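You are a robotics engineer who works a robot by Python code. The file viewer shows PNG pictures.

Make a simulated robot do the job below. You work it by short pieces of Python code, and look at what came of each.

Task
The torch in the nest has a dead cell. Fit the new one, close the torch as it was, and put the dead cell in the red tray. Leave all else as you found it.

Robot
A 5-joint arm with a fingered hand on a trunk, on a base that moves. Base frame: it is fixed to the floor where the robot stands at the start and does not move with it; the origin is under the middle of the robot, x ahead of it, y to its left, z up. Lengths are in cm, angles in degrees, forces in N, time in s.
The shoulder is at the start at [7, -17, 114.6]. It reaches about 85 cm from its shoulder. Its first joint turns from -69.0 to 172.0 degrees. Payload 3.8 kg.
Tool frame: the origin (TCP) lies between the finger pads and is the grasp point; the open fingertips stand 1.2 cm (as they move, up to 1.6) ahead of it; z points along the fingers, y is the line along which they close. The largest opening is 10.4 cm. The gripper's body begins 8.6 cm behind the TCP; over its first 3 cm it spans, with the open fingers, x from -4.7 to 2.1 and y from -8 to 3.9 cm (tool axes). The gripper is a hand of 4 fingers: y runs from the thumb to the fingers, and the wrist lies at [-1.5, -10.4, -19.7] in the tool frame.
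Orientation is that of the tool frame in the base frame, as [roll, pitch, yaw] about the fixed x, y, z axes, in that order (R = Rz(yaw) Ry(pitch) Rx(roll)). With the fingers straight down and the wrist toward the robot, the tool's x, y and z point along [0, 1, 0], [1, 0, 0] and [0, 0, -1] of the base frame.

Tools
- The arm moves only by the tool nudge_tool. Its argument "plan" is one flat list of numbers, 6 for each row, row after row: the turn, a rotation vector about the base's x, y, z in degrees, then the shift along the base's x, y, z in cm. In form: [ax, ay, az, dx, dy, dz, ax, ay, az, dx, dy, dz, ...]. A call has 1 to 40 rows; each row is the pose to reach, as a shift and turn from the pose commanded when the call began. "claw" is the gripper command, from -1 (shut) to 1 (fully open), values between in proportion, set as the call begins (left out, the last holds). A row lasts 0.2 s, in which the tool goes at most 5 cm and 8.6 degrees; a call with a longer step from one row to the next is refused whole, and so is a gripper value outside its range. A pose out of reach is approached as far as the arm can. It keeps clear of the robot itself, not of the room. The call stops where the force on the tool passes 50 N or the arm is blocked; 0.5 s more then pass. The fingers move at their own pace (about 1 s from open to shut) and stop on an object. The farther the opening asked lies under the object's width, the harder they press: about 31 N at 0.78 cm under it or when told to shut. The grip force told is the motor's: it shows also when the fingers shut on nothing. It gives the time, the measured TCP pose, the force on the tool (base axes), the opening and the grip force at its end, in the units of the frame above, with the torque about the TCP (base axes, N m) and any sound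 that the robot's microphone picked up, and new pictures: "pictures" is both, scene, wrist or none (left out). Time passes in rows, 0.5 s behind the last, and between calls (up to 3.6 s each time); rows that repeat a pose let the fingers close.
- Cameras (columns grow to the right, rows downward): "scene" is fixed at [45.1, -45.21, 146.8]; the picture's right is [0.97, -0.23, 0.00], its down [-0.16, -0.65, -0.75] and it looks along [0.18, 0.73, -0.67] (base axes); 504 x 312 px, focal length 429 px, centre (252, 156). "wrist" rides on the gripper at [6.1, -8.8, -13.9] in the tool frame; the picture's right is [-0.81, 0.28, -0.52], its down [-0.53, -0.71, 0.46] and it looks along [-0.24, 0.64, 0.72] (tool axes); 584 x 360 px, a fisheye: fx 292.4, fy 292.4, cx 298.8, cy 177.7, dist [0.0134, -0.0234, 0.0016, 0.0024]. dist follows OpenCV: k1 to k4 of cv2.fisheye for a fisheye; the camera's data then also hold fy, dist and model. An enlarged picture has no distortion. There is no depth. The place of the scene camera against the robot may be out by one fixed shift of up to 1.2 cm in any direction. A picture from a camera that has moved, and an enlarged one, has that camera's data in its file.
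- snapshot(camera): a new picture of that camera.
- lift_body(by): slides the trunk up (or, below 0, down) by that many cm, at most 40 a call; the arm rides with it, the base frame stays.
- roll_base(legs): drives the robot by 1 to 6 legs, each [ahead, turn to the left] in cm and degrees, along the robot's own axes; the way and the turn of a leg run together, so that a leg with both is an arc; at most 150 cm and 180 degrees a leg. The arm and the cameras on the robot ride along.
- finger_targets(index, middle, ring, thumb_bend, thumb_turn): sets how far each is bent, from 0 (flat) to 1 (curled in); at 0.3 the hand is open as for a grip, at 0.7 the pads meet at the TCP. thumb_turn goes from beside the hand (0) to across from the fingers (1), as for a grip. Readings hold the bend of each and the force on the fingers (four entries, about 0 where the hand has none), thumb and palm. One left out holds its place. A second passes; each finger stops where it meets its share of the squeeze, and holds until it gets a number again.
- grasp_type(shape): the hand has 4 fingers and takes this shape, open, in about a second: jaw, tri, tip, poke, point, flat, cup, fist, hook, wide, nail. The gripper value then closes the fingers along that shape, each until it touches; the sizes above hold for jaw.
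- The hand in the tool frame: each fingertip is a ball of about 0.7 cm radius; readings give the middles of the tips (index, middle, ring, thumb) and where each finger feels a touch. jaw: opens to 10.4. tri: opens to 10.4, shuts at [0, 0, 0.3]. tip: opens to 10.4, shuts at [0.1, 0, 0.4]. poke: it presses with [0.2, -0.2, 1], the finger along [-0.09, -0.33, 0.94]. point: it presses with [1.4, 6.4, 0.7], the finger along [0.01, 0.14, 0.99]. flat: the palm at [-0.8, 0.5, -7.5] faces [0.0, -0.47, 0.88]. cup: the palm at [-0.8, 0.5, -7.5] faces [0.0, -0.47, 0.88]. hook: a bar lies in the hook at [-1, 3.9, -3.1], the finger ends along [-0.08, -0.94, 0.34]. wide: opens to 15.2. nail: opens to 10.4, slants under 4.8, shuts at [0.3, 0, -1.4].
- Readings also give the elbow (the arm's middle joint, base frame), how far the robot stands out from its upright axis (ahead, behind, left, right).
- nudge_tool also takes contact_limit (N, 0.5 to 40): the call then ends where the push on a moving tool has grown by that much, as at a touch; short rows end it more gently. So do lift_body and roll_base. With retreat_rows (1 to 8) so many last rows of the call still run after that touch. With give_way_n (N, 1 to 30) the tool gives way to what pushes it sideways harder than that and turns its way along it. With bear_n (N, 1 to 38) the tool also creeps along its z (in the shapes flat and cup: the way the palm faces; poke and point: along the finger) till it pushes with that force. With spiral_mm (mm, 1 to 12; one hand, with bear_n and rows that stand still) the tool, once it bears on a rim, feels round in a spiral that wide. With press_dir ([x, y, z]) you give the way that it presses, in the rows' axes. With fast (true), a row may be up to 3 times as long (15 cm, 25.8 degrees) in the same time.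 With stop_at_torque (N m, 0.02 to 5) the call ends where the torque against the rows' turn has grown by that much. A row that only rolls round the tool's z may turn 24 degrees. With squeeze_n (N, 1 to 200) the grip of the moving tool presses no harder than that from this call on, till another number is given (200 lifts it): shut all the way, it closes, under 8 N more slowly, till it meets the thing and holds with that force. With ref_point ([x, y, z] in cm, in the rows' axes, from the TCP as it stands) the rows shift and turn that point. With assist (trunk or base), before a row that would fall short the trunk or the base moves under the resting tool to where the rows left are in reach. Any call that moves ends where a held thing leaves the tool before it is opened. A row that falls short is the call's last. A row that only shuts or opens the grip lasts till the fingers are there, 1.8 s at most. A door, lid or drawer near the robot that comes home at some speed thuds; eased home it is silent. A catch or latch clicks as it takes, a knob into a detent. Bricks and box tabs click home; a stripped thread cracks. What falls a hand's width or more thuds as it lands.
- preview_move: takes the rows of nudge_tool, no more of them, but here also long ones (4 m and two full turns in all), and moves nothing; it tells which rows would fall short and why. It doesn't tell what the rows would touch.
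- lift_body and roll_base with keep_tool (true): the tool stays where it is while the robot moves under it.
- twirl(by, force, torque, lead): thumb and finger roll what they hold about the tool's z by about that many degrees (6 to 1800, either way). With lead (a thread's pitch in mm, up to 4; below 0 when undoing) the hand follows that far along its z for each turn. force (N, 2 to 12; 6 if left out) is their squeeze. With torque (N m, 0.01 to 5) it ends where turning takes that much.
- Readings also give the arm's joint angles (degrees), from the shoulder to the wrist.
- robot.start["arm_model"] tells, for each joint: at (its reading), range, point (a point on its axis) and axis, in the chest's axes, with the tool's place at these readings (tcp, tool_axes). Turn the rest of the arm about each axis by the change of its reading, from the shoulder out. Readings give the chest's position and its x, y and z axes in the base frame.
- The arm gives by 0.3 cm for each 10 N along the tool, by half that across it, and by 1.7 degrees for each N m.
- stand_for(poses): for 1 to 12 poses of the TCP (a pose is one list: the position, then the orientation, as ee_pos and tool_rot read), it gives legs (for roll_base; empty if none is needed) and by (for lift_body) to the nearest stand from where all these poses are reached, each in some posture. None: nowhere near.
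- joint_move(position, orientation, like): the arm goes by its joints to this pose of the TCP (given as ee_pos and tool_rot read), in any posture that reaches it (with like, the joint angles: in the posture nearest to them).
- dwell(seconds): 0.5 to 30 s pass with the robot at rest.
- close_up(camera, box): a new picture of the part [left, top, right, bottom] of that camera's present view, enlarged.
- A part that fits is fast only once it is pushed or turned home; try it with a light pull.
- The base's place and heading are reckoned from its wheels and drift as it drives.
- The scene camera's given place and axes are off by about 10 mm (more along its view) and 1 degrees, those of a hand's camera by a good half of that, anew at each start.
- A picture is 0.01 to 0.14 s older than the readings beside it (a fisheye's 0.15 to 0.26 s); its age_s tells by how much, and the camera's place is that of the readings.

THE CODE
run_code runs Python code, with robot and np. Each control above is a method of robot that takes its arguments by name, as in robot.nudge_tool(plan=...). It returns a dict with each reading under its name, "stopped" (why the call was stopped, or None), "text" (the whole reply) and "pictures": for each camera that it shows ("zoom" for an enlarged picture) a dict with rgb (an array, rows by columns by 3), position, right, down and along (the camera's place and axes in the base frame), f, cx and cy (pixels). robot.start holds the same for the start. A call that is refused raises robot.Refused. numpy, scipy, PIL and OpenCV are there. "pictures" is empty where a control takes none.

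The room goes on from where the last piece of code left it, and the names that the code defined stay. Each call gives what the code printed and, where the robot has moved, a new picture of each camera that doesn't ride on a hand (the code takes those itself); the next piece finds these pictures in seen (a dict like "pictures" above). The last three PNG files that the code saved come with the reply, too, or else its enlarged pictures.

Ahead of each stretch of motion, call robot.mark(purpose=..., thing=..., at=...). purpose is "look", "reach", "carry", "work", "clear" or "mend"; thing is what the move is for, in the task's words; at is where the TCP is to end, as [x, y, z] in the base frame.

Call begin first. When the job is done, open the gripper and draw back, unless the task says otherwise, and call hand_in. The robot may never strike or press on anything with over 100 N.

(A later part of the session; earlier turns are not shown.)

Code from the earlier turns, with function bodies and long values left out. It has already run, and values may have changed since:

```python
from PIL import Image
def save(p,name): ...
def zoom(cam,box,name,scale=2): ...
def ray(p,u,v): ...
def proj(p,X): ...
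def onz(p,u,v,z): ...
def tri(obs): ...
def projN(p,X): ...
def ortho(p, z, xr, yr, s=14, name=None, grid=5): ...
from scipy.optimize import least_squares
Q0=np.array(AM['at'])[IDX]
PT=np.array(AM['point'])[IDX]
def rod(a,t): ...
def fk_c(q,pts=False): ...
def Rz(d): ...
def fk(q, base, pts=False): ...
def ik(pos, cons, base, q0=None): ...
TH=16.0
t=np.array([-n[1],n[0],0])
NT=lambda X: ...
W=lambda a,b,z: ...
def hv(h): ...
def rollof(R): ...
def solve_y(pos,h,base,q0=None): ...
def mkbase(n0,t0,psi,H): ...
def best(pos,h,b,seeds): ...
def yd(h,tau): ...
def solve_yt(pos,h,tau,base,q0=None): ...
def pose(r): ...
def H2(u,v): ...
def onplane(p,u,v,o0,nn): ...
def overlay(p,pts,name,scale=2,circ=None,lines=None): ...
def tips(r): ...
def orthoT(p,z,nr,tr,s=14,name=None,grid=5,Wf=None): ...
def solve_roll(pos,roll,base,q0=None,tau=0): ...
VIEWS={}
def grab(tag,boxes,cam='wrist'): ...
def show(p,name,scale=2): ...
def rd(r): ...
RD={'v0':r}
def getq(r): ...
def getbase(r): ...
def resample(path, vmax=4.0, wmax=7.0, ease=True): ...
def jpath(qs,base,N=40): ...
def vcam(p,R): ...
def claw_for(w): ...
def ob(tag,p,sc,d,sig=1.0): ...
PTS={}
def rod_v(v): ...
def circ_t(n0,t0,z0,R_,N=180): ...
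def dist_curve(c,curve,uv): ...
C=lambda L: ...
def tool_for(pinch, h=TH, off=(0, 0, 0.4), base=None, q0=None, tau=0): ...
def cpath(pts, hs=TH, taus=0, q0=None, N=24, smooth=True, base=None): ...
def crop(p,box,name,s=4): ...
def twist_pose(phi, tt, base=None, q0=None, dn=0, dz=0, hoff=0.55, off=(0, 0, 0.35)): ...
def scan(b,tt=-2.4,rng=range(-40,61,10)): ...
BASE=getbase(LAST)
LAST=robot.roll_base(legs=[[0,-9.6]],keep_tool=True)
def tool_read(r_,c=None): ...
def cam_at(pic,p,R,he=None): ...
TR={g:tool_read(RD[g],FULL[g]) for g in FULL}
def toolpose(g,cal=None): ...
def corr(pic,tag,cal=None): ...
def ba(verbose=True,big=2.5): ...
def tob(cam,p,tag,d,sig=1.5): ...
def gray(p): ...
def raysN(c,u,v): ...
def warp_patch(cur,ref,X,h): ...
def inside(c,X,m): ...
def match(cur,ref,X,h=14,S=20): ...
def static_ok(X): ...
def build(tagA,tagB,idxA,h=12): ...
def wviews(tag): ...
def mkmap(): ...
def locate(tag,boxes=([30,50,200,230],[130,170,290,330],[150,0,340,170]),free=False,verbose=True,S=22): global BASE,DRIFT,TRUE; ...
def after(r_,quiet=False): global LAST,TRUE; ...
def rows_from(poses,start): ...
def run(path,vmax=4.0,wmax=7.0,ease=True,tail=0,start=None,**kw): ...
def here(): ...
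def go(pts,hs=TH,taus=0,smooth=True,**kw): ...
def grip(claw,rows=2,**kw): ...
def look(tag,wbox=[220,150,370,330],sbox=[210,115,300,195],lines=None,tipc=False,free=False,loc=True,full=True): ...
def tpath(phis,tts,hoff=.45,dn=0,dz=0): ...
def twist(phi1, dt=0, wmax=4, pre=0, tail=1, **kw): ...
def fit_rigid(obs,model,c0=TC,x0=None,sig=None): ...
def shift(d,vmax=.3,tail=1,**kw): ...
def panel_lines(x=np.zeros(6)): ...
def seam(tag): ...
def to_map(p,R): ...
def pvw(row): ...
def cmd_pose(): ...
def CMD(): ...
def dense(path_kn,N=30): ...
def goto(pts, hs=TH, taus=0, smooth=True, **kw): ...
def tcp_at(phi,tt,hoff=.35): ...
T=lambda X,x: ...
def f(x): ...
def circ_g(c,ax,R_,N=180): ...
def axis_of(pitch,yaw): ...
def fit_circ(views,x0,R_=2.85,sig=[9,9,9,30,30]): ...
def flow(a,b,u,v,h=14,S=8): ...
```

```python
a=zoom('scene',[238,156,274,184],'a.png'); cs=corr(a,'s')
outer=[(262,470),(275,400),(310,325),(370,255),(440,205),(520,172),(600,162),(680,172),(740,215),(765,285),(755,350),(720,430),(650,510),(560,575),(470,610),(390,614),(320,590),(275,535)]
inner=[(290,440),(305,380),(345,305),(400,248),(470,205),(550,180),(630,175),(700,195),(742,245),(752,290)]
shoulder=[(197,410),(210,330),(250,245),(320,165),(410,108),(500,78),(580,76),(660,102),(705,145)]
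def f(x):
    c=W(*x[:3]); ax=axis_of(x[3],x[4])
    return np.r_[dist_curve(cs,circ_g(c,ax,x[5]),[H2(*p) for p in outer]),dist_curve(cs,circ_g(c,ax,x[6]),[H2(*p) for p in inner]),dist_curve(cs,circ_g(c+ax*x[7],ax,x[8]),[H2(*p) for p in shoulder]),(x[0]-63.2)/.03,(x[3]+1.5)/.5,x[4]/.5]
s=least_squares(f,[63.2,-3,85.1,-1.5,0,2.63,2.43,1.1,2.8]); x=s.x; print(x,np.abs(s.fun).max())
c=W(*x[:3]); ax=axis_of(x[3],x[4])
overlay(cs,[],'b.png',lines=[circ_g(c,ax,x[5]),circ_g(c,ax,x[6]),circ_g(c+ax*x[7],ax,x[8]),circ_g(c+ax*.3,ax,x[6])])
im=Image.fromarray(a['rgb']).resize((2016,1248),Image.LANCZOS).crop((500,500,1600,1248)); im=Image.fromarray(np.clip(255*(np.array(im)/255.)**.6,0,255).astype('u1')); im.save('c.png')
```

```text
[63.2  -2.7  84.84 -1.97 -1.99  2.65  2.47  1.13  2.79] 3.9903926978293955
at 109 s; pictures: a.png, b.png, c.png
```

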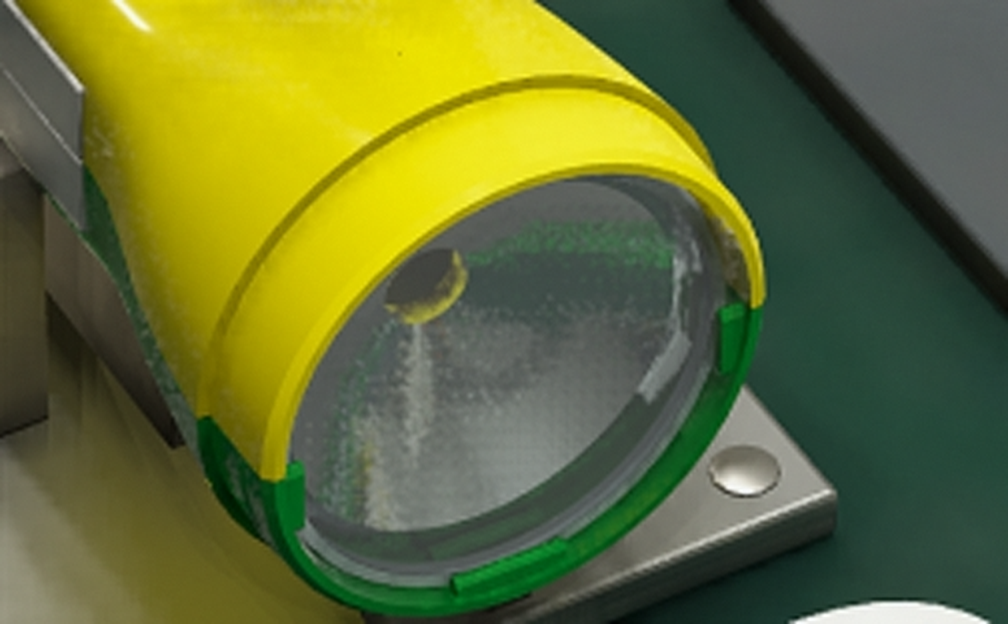

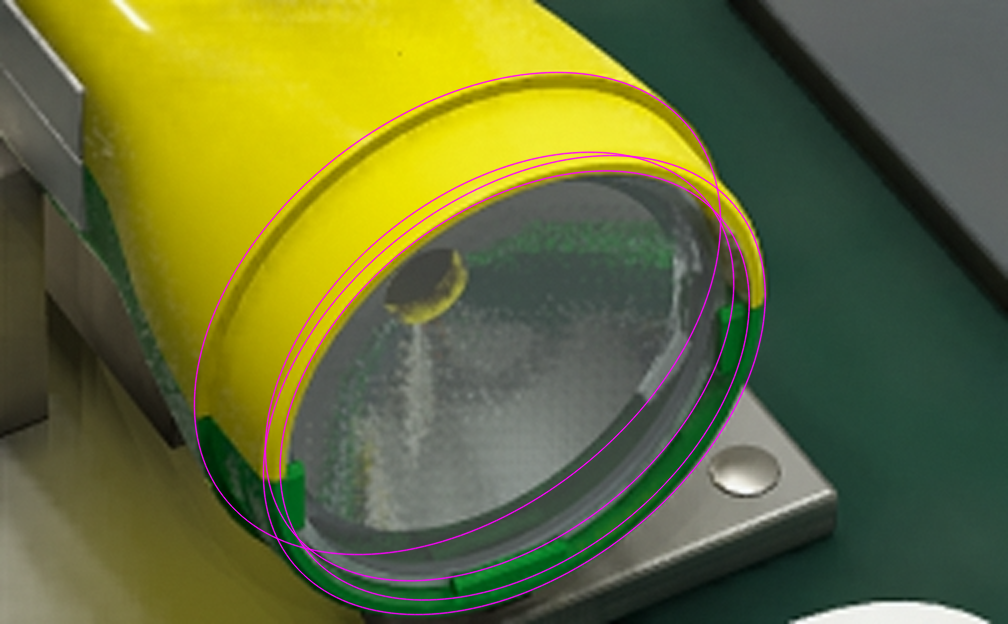

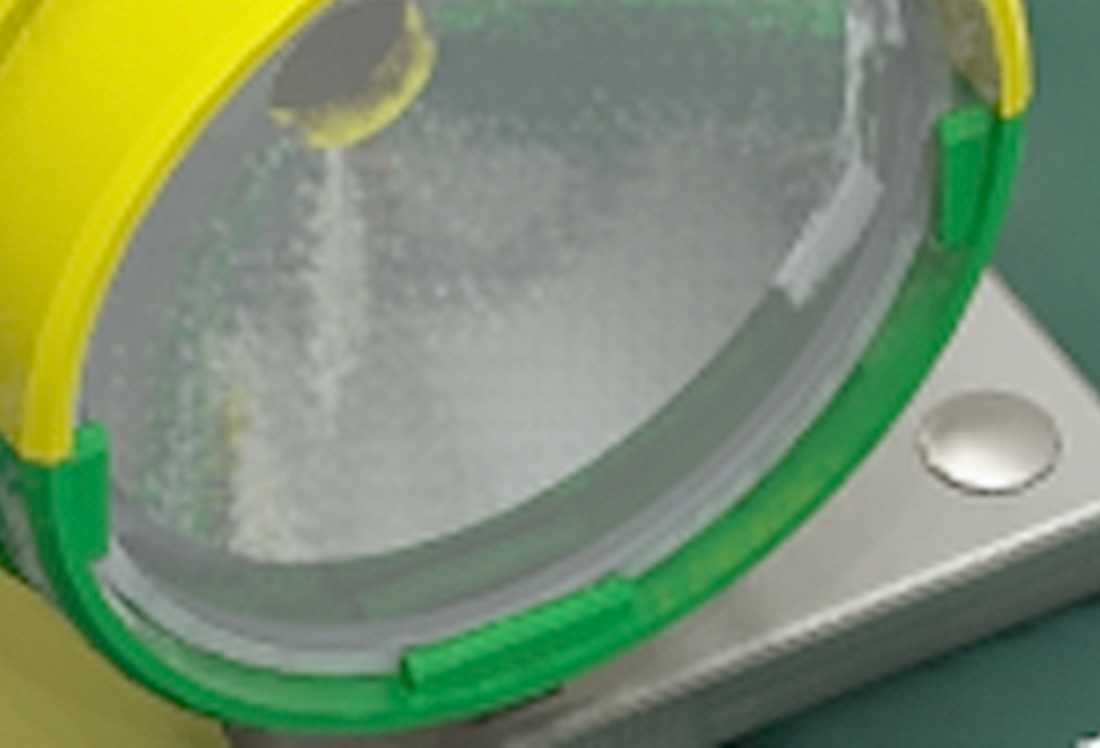

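```python
for ta in (0,-8,8):
  for dh in (5,0,-5,-10,-15,-20):
    q,e,ro=solve_yt(W(63.3,-2.3,84.3),TH+dh,ta,BASE,getq(LAST)); print(ta,dh,'roll %.1f'%ro,q,'%.3f'%e)
print(BASE,NT(np.array([BASE[0],BASE[1],0])))
print(robot.start['arm_model'])
```

```text
0 5 roll -12.0 [ -7.13   8.66 102.72 -57.7   -5.68] 0.000
0 0 roll -8.7 [ -6.8    9.07 102.59 -58.77   0.51] 0.000
0 -5 roll -5.4 [ -6.69   9.48 102.51 -59.44   6.73] 0.000
0 -10 roll -2.1 [ -6.77   9.91 102.49 -59.72  13.01] 0.000
0 -15 roll 1.3 [ -7.06  10.34 102.53 -59.59  19.37] 0.000
0 -20 roll 4.8 [ -7.58  10.79 102.62 -58.99  25.87] 0.000
-8 5 roll -11.5 [-11.45   9.53 103.26 -46.11  -2.97] 0.000
-8 0 roll -7.5 [-11.22   9.98 103.23 -47.13   3.28] 0.000
-8 -5 roll -3.5 [-11.19  10.44 103.18 -47.62   9.59] 0.000
-8 -10 roll 0.5 [-11.37  10.91 103.11 -47.55  15.99] 0.000
-8 -15 roll 4.7 [-11.78  11.4  103.   -46.88  22.53] 0.000
-8 -20 roll 9.2 [-12.43  11.92 102.82 -45.48  29.26] 0.000
8 5 roll -11.8 [ -2.3    7.91 100.5  -68.16  -7.96] 0.000
8 0 roll -9.2 [ -1.93   8.29 100.25 -69.15  -1.92] 0.000
8 -5 roll -6.7 [ -1.74   8.67 100.09 -69.89   4.13] 0.000
8 -10 roll -4.2 [ -1.72   9.05 100.04 -70.37  10.19] 0.000
8 -15 roll -1.7 [ -1.88   9.43 100.1  -70.61  16.3 ] 0.000
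8 -20 roll 0.9 [ -2.21   9.8  100.26 -70.58  22.49] 0.000
(np.float64(12.031524556215622), np.float64(25.696238629934385), np.float64(15.330836977086026), np.float64(137.8)) [18.65 21.38  0.  ]
{'at': [39.69, -0.01, 0.0, 111.27, 0.0, -113.96, 0.0], 'range': [[-66.0, 170.0], [-23.0, 147.0], [0.0, 0.0], [2.0, 144.0], [0.0, 0.0], [-115.0, 115.0], [-172.0, 172.0]], 'point': [[6.99, -10.03, 0.01], [6.99, -16.94, 0.01], [13.5, -16.94, -7.83], [30.96, -16.94, -24.23], [37.95, -16.94, -17.73], [47.31, -16.94, -0.88], [50.62, -16.94, -5.27]], 'axis': [[0.0, -1.0, 0.0001], [-0.7695, -0.0001, -0.6386], [0.0, 0.0, 0.0], [0.0001, -1.0, 0.0], [0.0, 0.0, 0.0], [0.0001, -1.0, 0.0], [0.6019, 0.0, -0.7986]], 'slides': [False, False, False, False, False, False, False], 'tcp': [57.76, -15.44, -20.61], 'tool_axes': [[-0.0001, 1.0, 0.0], [1.0, 0.0001, 0.0001], [0.0001, 0.0, -1.0]]}
at 109 s; pictures: none, as the robot has not moved
```

```python
c=CMD()
r=goto([c[0]+W(.06,0.05,-.28)],hs=TH+.1,vmax=.3,tail=0)
robot.mark(purpose='reach',thing='torch head (to pry the top shell)',at=[float(x) for x in W(64.3,-1.9,88.8)])
r=goto([W(63.3,5.6,86.6),W(63.5,3.5,88.6),W(64.2,-1.8,89.0)],hs=[TH,TH-3,TH-15],vmax=1.8,tail=0,claw=claw_for(7.0),squeeze_n=200)
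r=after(robot.finger_targets(index=.45,middle=.3,ring=.82,thumb_bend=.33))
print(r['bend'],r['fingertips'])
look('v45',sbox=[220,125,310,200],tipc=False,full=True)
```

```text
t 109.4 stopped: None | map [63.33  5.67 85.48] yaw -0.3 roll -0.2 tilt 0.1
  F [ 0.16 -0.88 -0.2 ] tq [-0.03  0.01 -0.01] w 3.71 ff [1.8, 0.1, 0.0, 0.0, 1.8, 0.1] q [ -6.9  -0.1 106.  -62.3  -0.5] H 137.88 tips [-0.07, 2.62, 0.36] [0.0, -2.8, 0.35]
  > touch: [[0.03, 2.0, 0.5], -, -, [-0.06, -2.01, 0.29]]
  aim [63.3   5.62 85.4 ] roll -0.3
t 111.3 stopped: None | map [64.17 -1.82 89.06] yaw -15.4 roll 0.8 tilt 0.4
  F [ 0.23 -0.27 -0.5 ] tq [ 0.01 -0.   -0.02] w 7.07 ff [0.0, 0.0, 0.0, 0.0, 0.0, 0.1] q [ -4.9  10.7 110.3 -70.   19.3] H 137.88 tips [-0.05, 4.17, 0.4] [-0.01, -4.37, 0.31]
  aim [64.2 -1.8 89. ] roll 0.9
t 112.5 stopped: None | map [64.17 -1.83 89.07] yaw -15.4 roll 0.7 tilt 0.3
  F [ 0.3   0.33 -0.3 ] tq [0.   0.01 0.  ] w 8.0 ff [0.0, 0.1, 0.1, 0.1, 0.0, 0.1] q [ -4.9  10.7 110.3 -70.   19.3] H 137.88 tips [0.7, 3.84, 0.36] [-0.2, -5.44, 0.32]
  > mean force: [0.09, -0.11, -0.01]
[0.45, 0.74, 0.87, 0.34, 0.99] [[0.7, 3.84, 0.36], [-1.07, 1.36, -1.75], [-2.49, -1.33, -3.79], [-0.2, -5.44, 0.32]]
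locate v45 n 37 inl 34 med 0.38 corr [ 0.02 -0.02 -0.  ] [-0.04  0.02  0.07] -> NT [64.21 -1.85 89.07] yaw -15.26 roll 0.65 tilt 0.35
at 112 s; pictures: scene, a.png, b.png, c.png
```

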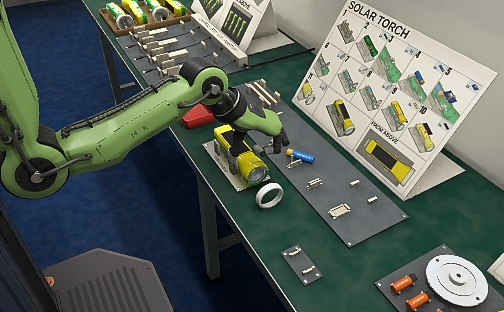

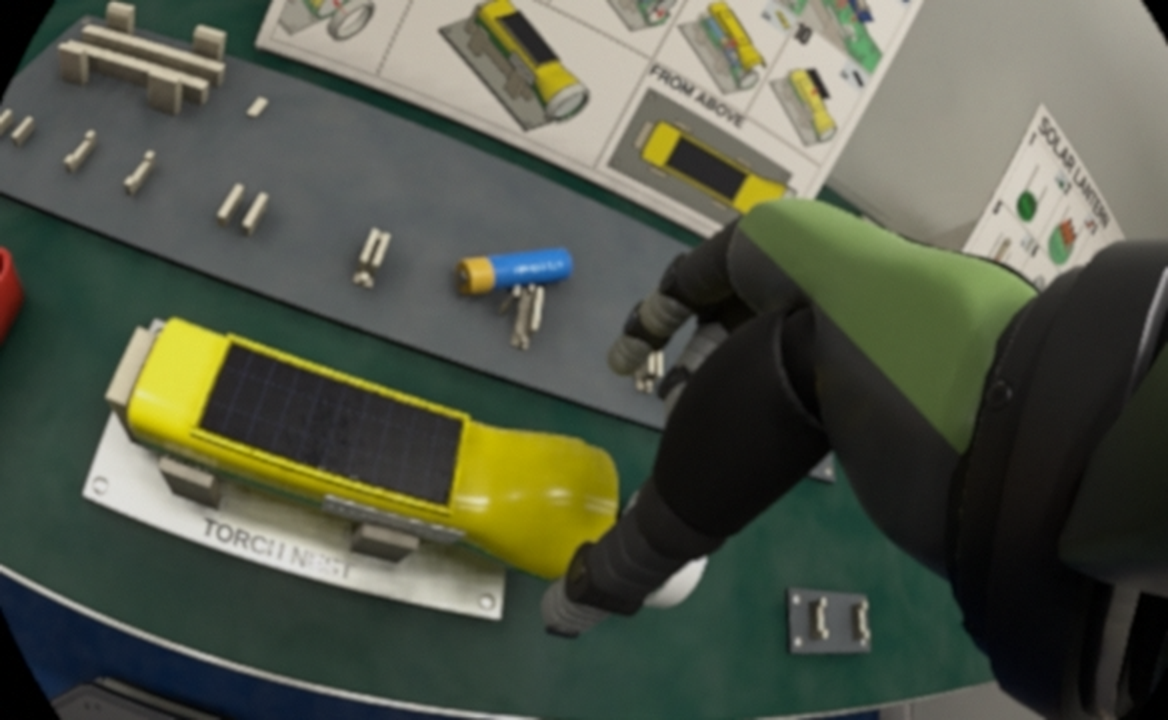

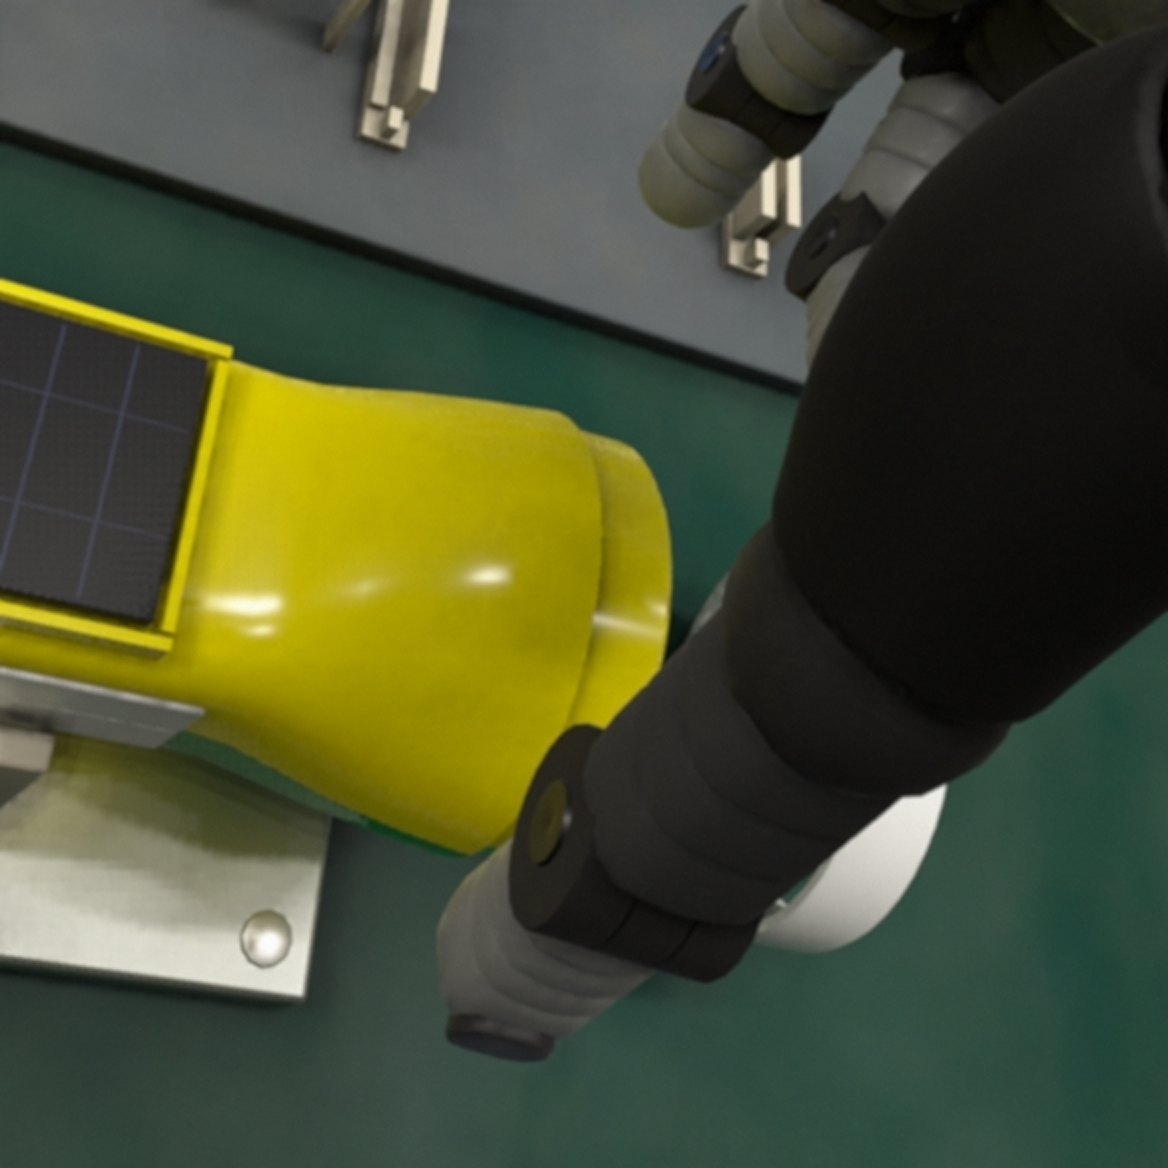

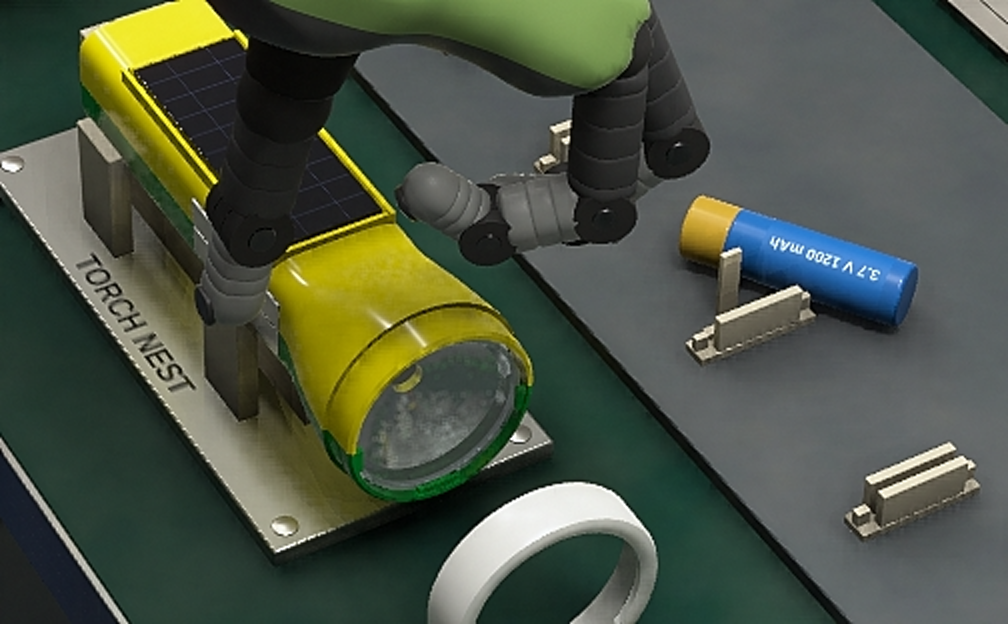

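```python
s=robot.snapshot(camera='scene'); print(s['text'])
a=zoom('scene',[220,115,310,190],'a.png')
```

```text
taken
at 112 s; pictures: a.png
```

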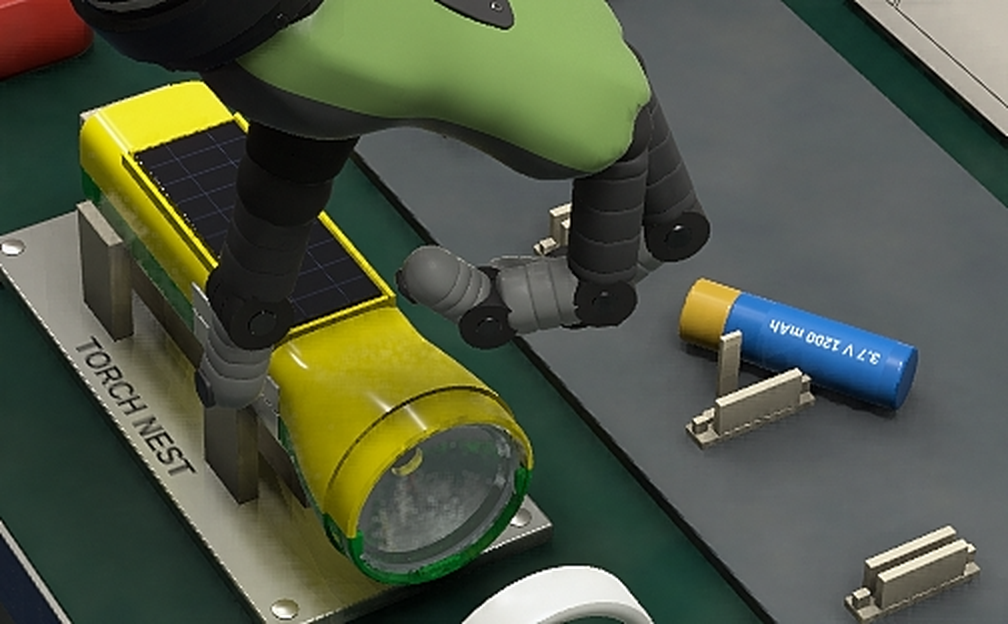

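```python
r=after(robot.dwell(seconds=.5)); print(r['bend'],r['fingertips'])
a=zoom('scene',[220,115,310,190],'a.png')
```

```text
t 113.0 stopped: None | map [64.17 -1.82 89.07] yaw -15.3 roll 0.7 tilt 0.3
  F [ 0.04 -0.95  0.  ] tq [-0.02  0.01  0.02] w 8.0 ff [0.0, 0.0, 0.0, 0.1, 0.0, 0.0] q [ -4.9  10.7 110.3 -70.   19.3] H 137.88 tips [0.7, 3.84, 0.36] [-0.2, -5.44, 0.32]
  > mean force: [-0.36, 0.01, 0.31]
[0.45, 0.54, 0.84, 0.34, 0.99] [[0.7, 3.84, 0.36], [-1.03, 3.42, -0.67], [-2.45, -1.43, -2.94], [-0.2, -5.44, 0.32]]
at 113 s; pictures: scene, a.png
```

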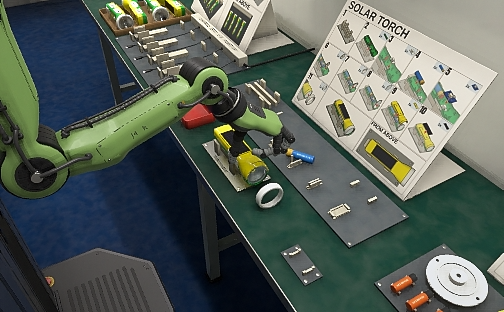

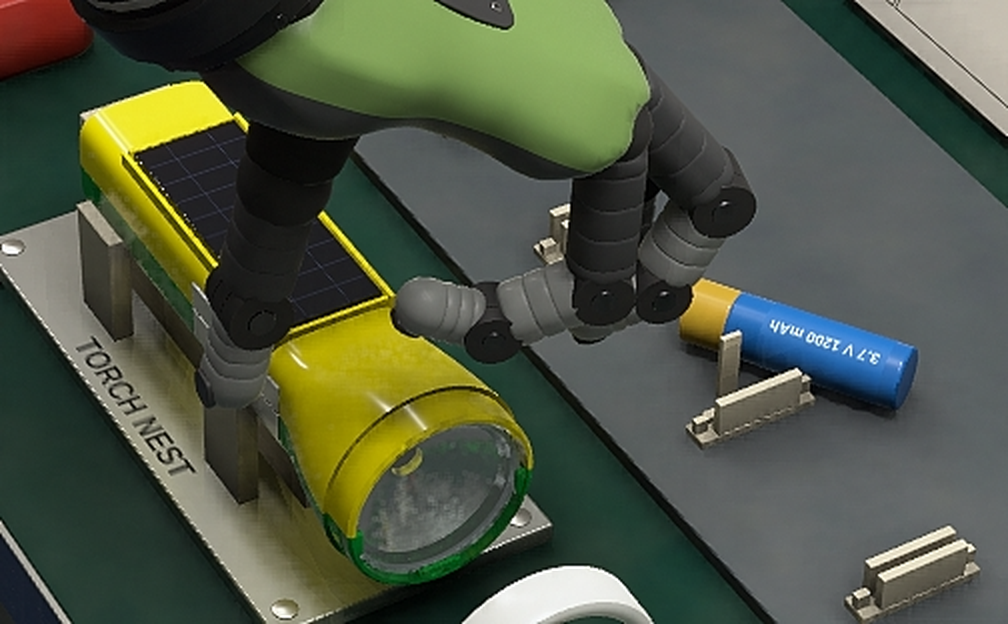

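```python
cw=corr(VIEWS['v45'][0],'v45'); a=zoom('scene',[238,156,274,184],'a.png'); cs=corr(a,'s')
wf=[(635,450),(655,482),(668,530),(672,580),(669,630),(660,670)]
wsh=[(575,422),(595,465),(602,520),(599,580),(589,650),(572,712)]
def f(x):
    c=W(x[0],x[1],84.66); ax=t
    return np.r_[dist_curve(cw,circ_g(c,ax,2.65),[H2(*p) for p in wf]),dist_curve(cw,circ_g(c+ax*x[2],ax,2.8),[H2(*p) for p in wsh])]
s=least_squares(f,[63.3,-3,1.1]); x=s.x; print(x,s.fun)
c=W(x[0],x[1],84.66); L=[circ_g(c,t,2.65),circ_g(c,t,2.47),circ_g(c+t*x[2],t,2.8)]
overlay(cs,[],'b.png',lines=L); overlay(cw,[],'c.png',lines=L+panel_lines())
```

```text
[63.18 -3.1   1.04] [-0.28  1.01  0.61 -0.25 -0.88 -0.06 -0.87 -0.04  0.29  0.76 -0.05 -0.52]
at 113 s; pictures: a.png, b.png, c.png
```

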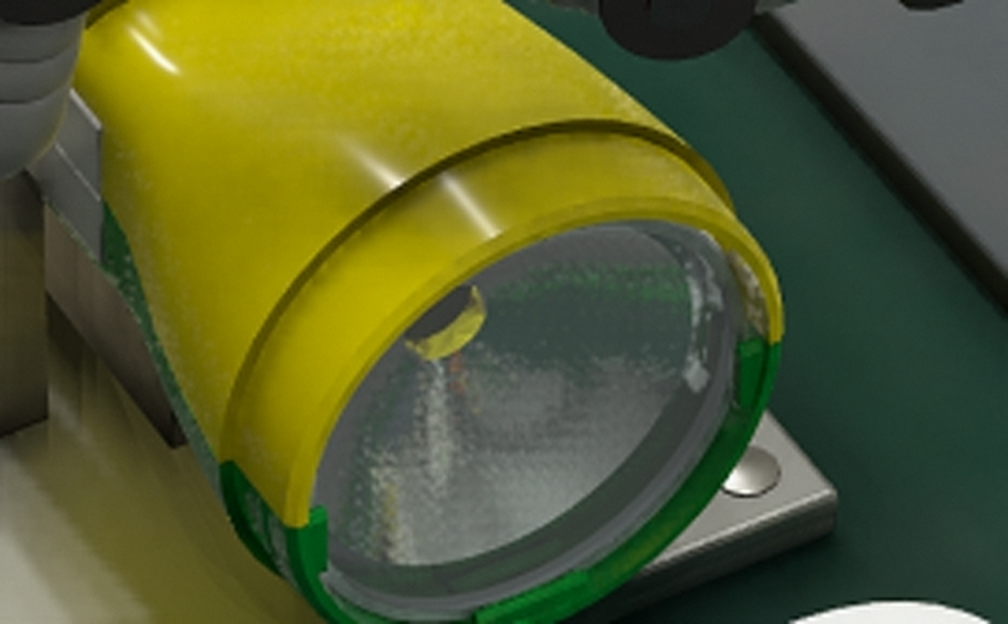

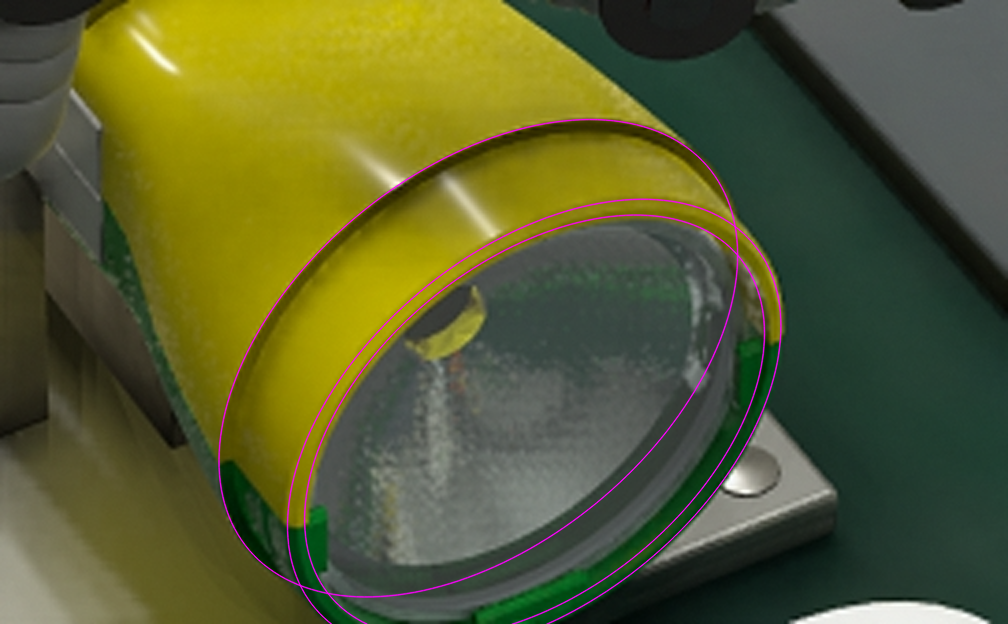

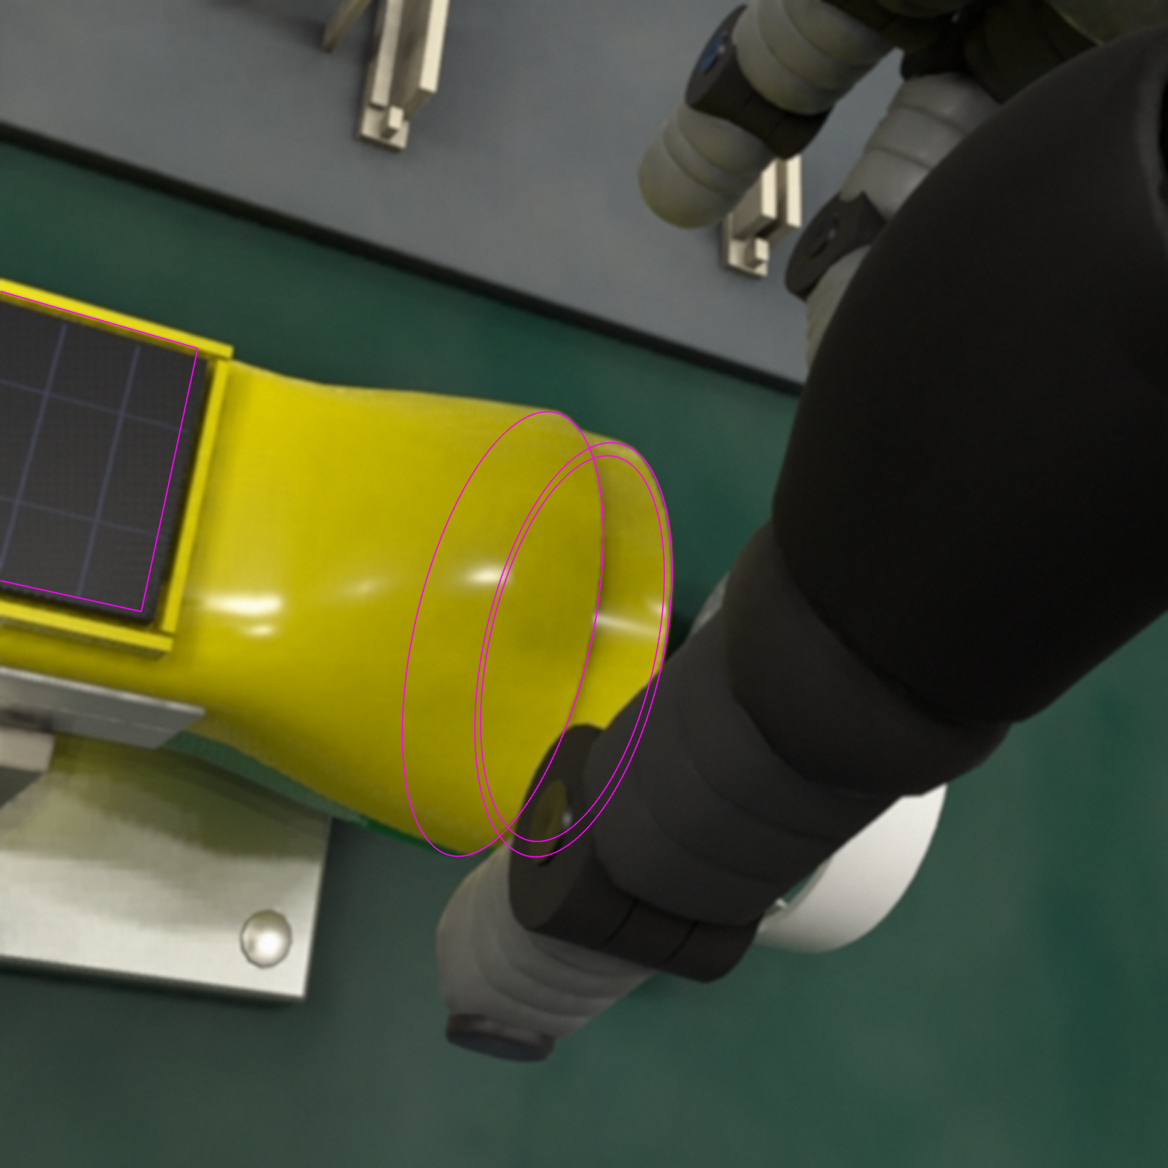

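```python
def in_tool(tag,pic,u,v,xplane,cam='w'):
    c=corr(pic,tag if cam=='w' else 's'); o,d=ray(c,*H2(u,v)); p,R=TR[tag]; o=R.T@(o-p); d=R.T@d; return o+d*(xplane-o[0])/d[0]
for tag,uv,uvs in [('v45',(549,822),(262,239)),('v34',(565,778),(342,366)),('v35',(570,714),(380,356)),('v42',(590,657),(344,195))]:
    p,R=TR[tag]
    # joint axis along tool x, half width h: solve y,z,h from both views
    cw_=corr(VIEWS[tag][0],tag); cs_=corr(VIEWS[tag][1],'s')
    def f(x): return np.r_[proj(cw_,p+R@np.array([x[3]+x[2],x[0],x[1]]))-H2(*uv),proj(cs_,p+R@np.array([x[3]-x[2],x[0],x[1]]))-H2(*uvs),(x[3]-0)/.05,(x[2]-.8)/.05]
    s=least_squares(f,[-4,-2,.8,0]); print(tag,RD[tag]['bend'][3],'IP',s.x,'tip',RD[tag]['fingertips'][3],np.abs(s.fun).max())
```

```text
v45 0.34 IP [-5.18 -1.78  0.73 -0.06] tip [-0.2, -5.44, 0.32] 4.405073983625442
v34 0.43 IP [-4.83 -1.93  0.82 -0.11] tip [0.0, -4.31, 0.35] 4.3256973296875
v35 0.5 IP [-4.28 -1.89  0.86 -0.04] tip [-0.05, -3.41, 0.3] 4.7851786151713895
v42 0.57 IP [-3.66 -1.71  0.78 -0.04] tip [0.01, -2.55, 0.34] 3.6226949868521956
at 113 s; pictures: none, as the robot has not moved
```

```python
Rt=lambda tt: np.interp(tt,[-3,-1.9,-1.89,-1,0,1,1.9],[2.65,2.65,2.79,2.72,2.45,2.15,1.95])
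AX=np.array([63.2,84.66])
def evalp(P,dh,ta,ring=(-2.43,-1.4,-2.3)):
    q,e,ro=solve_yt(W(*P),TH+dh,ta,BASE,getq(LAST)); p,R=fk(q,BASE); out={}
    for nm,x0,z0,ys in [('index',.7,.38,np.arange(6,0,-.02)),('thumb',-.1,.3,np.arange(-6.5,0,.02))]:
        for y in ys:
            X=NT(p+R@np.array([x0,y,z0])); d=X[[0,2]]-AX
            if np.hypot(*d)<Rt(X[1])+.55: break
        out[nm]=(round(y,2),X.round(2),round(np.degrees(np.arctan2(-d[1],abs(d[0]))),1))
    X=NT(p+R@np.array(ring)); d=X[[0,2]]-AX; out['ring']=(X.round(2),round(np.hypot(*d),2),round(np.degrees(np.arctan2(d[0],d[1])),1)); out['roll']=round(ro,1)
    return out
for P,dh,ta in [((64.5,-1.1,84.25),-14,-8),((64.4,-1.1,84.25),-14,-8),((64.5,-1.1,84.15),-14,-8),((64.4,-1.1,84.15),-14,-10)]:
    print(P,dh,ta,evalp(P,dh,ta))
```

```text
Traceback (most recent call last):
  File "code7", line 29, in f
    p,R=fk(q,base); return np.r_[p-pos,30*np.atleast_1d(cons(R))]
        ~~^^^^^^^^
  File "code7", line 21, in fk
    o=fk_c(q,pts)
  File "code7", line 14, in fk_c
    Ri=rod(AX[i],np.radians(q[i]-Q0[i])); t=t+R@(PT[i]-Ri@PT[i]); R=R@Ri
  File "code7", line 9, in rod
    K=np.array([[0,-a[2],a[1]],[a[2],0,-a[0]],[-a[1],a[0],0]]); return np.eye(3)+np.sin(t)*K+(1-np.cos(t))*K@K
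                    ~^^^
IndexError: invalid index to scalar variable.
at 113 s; pictures: none, as the robot has not moved
```

```python
am=robot.start['arm_model']; print(PT,Q0)
AX=np.array([am['axis'][i] for i in (0,1,3,5,6)],float); AX/=np.linalg.norm(AX,axis=1)[:,None]
print(fk(getq(LAST),getbase(LAST))[0],LAST['ee_pos'])
TAX=np.array([63.2,84.66])
def evalp(P,dh,ta,ring=(-2.43,-1.4,-2.3)):
    q,e,ro=solve_yt(W(*P),TH+dh,ta,BASE,getq(LAST)); p,R=fk(q,BASE); out={}
    for nm,x0,z0,ys in [('index',.7,.38,np.arange(6,0,-.02)),('thumb',-.1,.3,np.arange(-6.5,0,.02))]:
        for y in ys:
            X=NT(p+R@np.array([x0,y,z0])); d=X[[0,2]]-TAX
            if np.hypot(*d)<Rt(X[1])+.55: break
        out[nm]=(round(float(y),2),X.round(2),round(float(np.degrees(np.arctan2(-d[1],abs(d[0])))),1))
    X=NT(p+R@np.array(ring)); d=X[[0,2]]-TAX; out['ring']=(X.round(2),round(float(np.hypot(*d)),2),round(float(np.degrees(np.arctan2(d[0],d[1]))),1)); out['roll']=round(float(ro),1)
    return out
for P,dh,ta in [((64.5,-1.1,84.25),-14,-8),((64.4,-1.1,84.25),-14,-8),((64.5,-1.1,84.15),-14,-8),((64.4,-1.1,84.15),-14,-10)]:
    print(P,dh,ta,evalp(P,dh,ta))
```

```text
[[  6.99 -10.03   0.01]
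 [  6.99 -16.94   0.01]
 [ 30.96 -16.94 -24.23]
 [ 47.31 -16.94  -0.88]
 [ 50.62 -16.94  -5.27]] [  39.69   -0.01  111.27 -113.96    0.  ]
[62.37 16.47 89.18] [62.35, 16.29, 89.07]
(64.5, -1.1, 84.25) -14 -8 {'index': (1.72, array([66.37, -0.81, 84.17]), 8.7), 'thumb': (-4.24, array([60.45, -0.17, 83.36]), 25.4), 'ring': (array([62.24, -3.24, 86.11]), 1.74, -33.4), 'roll': 4.9}
(64.4, -1.1, 84.25) -14 -8 {'index': (1.84, array([66.39, -0.84, 84.19]), 8.4), 'thumb': (-4.14, array([60.45, -0.19, 83.37]), 25.1), 'ring': (array([62.14, -3.24, 86.11]), 1.8, -36.1), 'roll': 4.9}
(64.5, -1.1, 84.15) -14 -8 {'index': (1.7, array([66.35, -0.81, 84.07]), 10.6), 'thumb': (-4.18, array([60.51, -0.18, 83.26]), 27.4), 'ring': (array([62.24, -3.24, 86.01]), 1.66, -35.3), 'roll': 5.0}
(64.4, -1.1, 84.15) -14 -10 {'index': (1.84, array([66.39, -0.84, 84.17]), 8.8), 'thumb': (-4.06, array([60.56, -0.21, 83.14]), 29.9), 'ring': (array([62.08, -3.25, 85.92]), 1.69, -41.8), 'roll': 5.7}
at 113 s; pictures: none, as the robot has not moved
```

```python
print(evalp((64.55,-1.1,84.2),-14,-6))
robot.mark(purpose='reach',thing='torch head (to pry the top shell)',at=[float(x) for x in W(64.55,-1.2,84.2)])
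r=goto([W(64.5,-2.1,87.3),W(64.55,-2.1,84.6),W(64.55,-1.85,84.2)],hs=[TH-14.5,TH-14,TH-14],taus=[-3,-6,-6],vmax=.9,tail=1,contact_limit=3)
print(r['bend'],r['fingertips'])
def tipsNT():
    pp,RR=TRUE
    for nm,f_ in zip(('index','middle','ring','thumb'),LAST['fingertips']):
        X=NT(pp+RR@np.array(f_)); d=X[[0,2]]-TAX; print(nm,X.round(2),'r %.2f ang %.1f'%(np.hypot(*d),np.degrees(np.arctan2(d[0],d[1]))))
look('v46',sbox=[228,140,300,195],tipc=False,full=True); tipsNT()
```

```text
{'index': (1.64, array([66.34, -0.8 , 84.05]), 11.1), 'thumb': (-4.28, array([60.43, -0.15, 83.45]), 23.7), 'ring': (array([62.36, -3.22, 86.16]), 1.72, -29.4), 'roll': 4.2}
t 113.9 stopped: None | map [64.21 -1.74 88.59] yaw -15.6 roll 1.7 tilt -0.9
  F [ 0.95  0.04 -0.7 ] tq [-0.   -0.01  0.  ] w 8.0 ff [0.0, 0.1, 0.0, 0.0, 0.0, 0.1] q [ -5.9  10.6 109.7 -67.1  20.1] H 137.89 tips [0.7, 3.84, 0.36] [-0.2, -5.44, 0.32]
  > out of reach, approached as far as the arm can: row 2 (row 2: the arm can't take that pose from this posture; short by 0.6 cm and 2.0 degrees)
  aim [64.55 -1.85 84.2 ] roll 3.4
[0.45, 0.37, 0.82, 0.34, 0.99] [[0.7, 3.84, 0.36], [-1.02, 5.04, 0.18], [-2.39, -1.36, -2.41], [-0.2, -5.44, 0.32]]
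locate v46 n 37 inl 35 med 0.35 corr [0.07 0.08 0.09] [-0.11  0.13  0.05] -> NT [64.29 -1.68 88.67] yaw -15.54 roll 1.59 tilt -0.78
index [68.18 -2.02 88.38] r 6.22 ang 53.3
middle [68.88 -4.01 88.53] r 6.87 ang 55.7
ring [62.29 -3.67 90.99] r 6.39 ang -8.2
thumb [59.   -0.41 88.27] r 5.53 ang -49.3
at 114 s; pictures: scene, a.png, b.png, c.png
```

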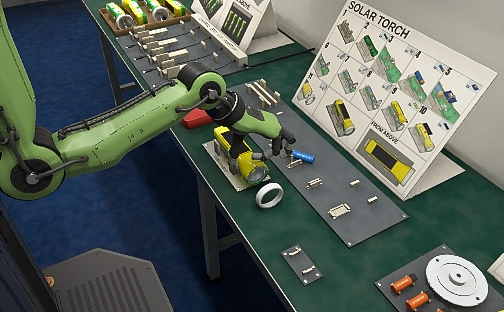

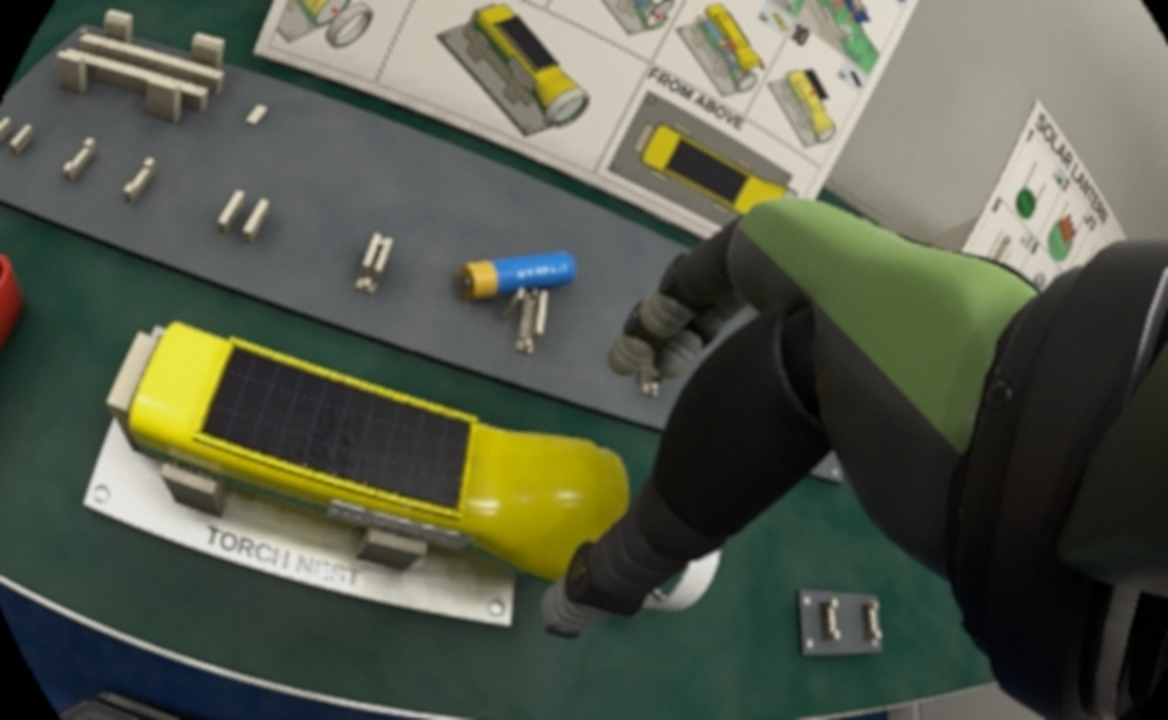

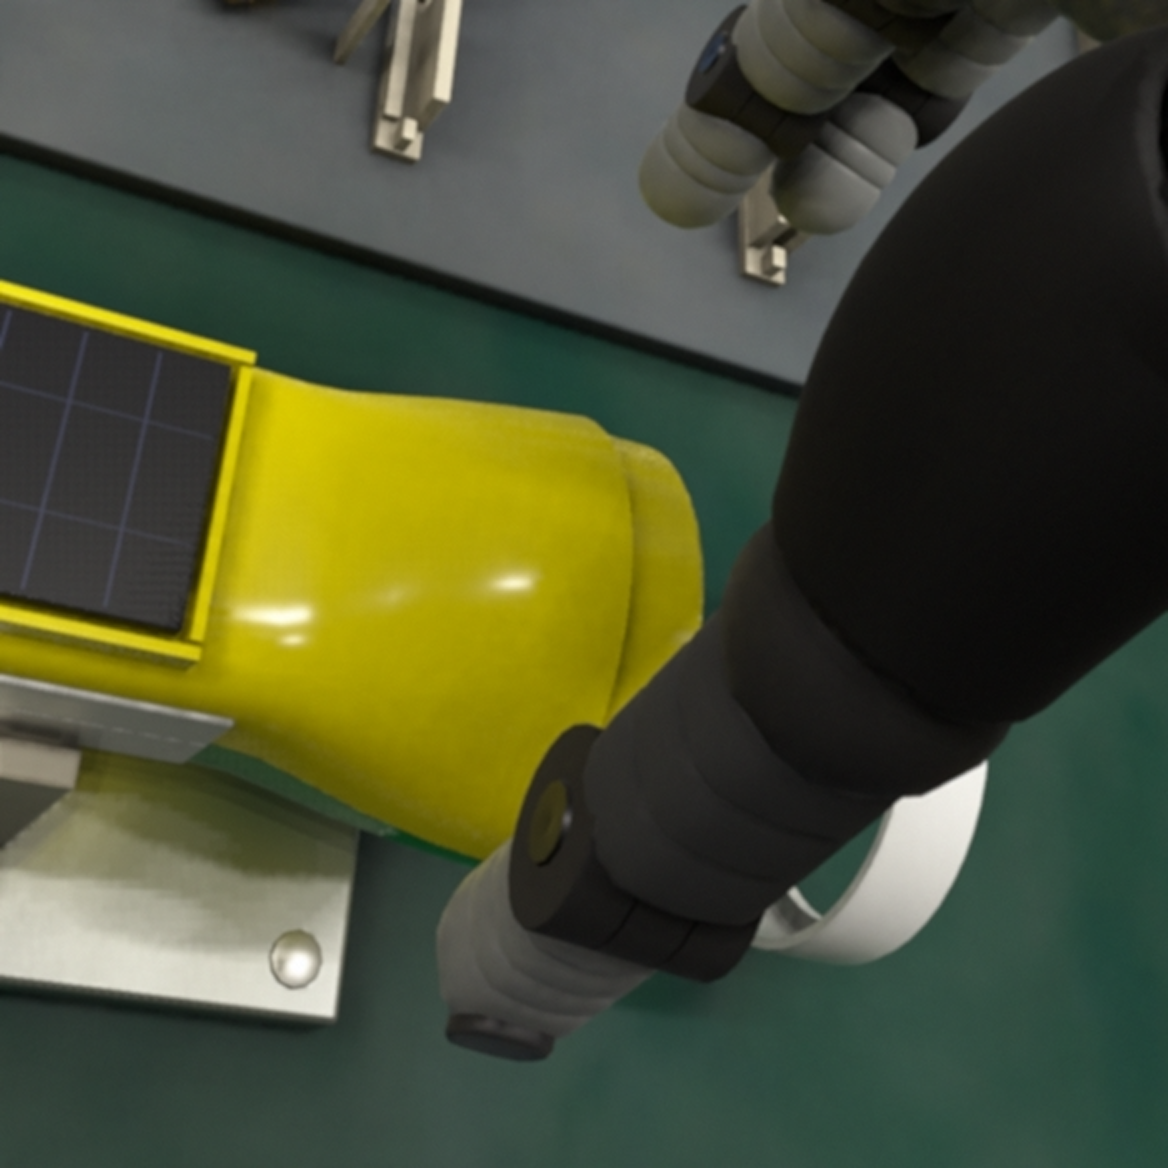

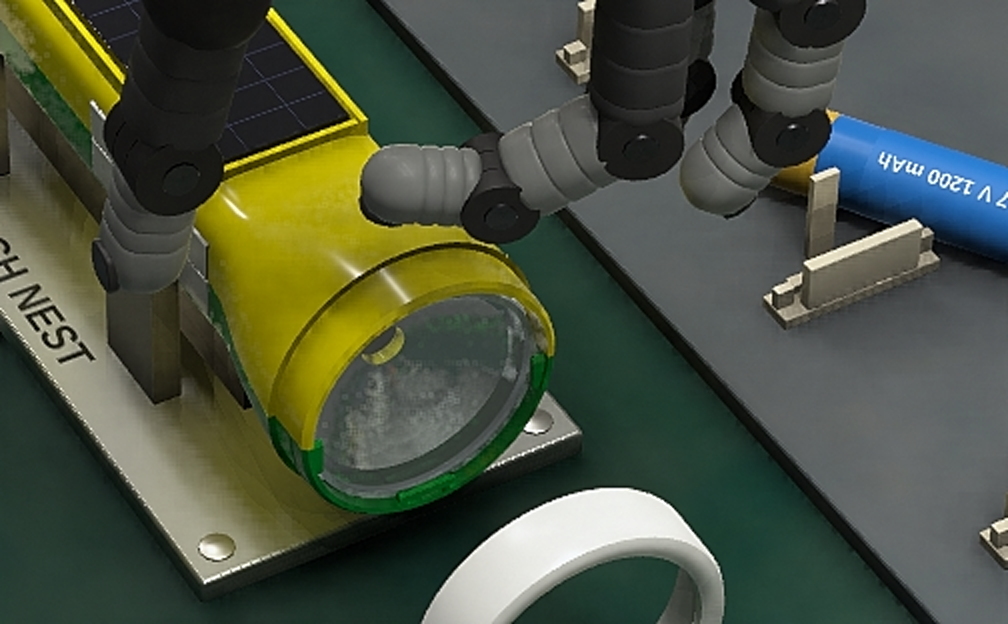

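```python
r=go([W(64.45,-2.1,87.2),W(64.55,-2.1,84.6),W(64.55,-1.85,84.2)],hs=[TH-14.8,TH-14,TH-14],taus=[-3,-6,-6],vmax=.9,tail=1,contact_limit=3)
print(r['bend'],r['fingertips'])
look('v47',sbox=[228,140,300,195],tipc=False,full=True); tipsNT()
```

```text
t 116.4 stopped: None | map [64.49 -1.81 84.18] yaw -14.0 roll 3.3 tilt -6.1
  F [-0.52 -0.37  0.5 ] tq [-0.04  0.   -0.03] w 8.0 ff [0.0, 0.0, 0.0, 0.0, 0.1, 0.0] q [ -8.8  10.3 101.2 -50.1  19.8] H 137.88 tips [0.7, 3.84, 0.36] [-0.2, -5.44, 0.32]
  aim [64.55 -1.85 84.2 ] roll 3.4
[0.45, 0.3, 0.82, 0.34, 0.99] [[0.7, 3.84, 0.36], [-1.11, 5.88, 0.37], [-2.39, -1.36, -2.41], [-0.2, -5.44, 0.32]]
locate v47 n 41 inl 40 med 0.23 corr [0.07 0.05 0.  ] [-0.06  0.01  0.09] -> NT [64.55 -1.79 84.14] yaw -13.91 roll 3.28 tilt -6.06
index [68.46 -2.02 84.22] r 5.28 ang 94.7
middle [70.   -4.26 84.33] r 6.81 ang 92.8
ring [62.39 -3.86 86.25] r 1.78 ang -26.9
thumb [59.29 -0.67 83.23] r 4.17 ang -110.0
at 116 s; pictures: scene, a.png, b.png, c.png
```

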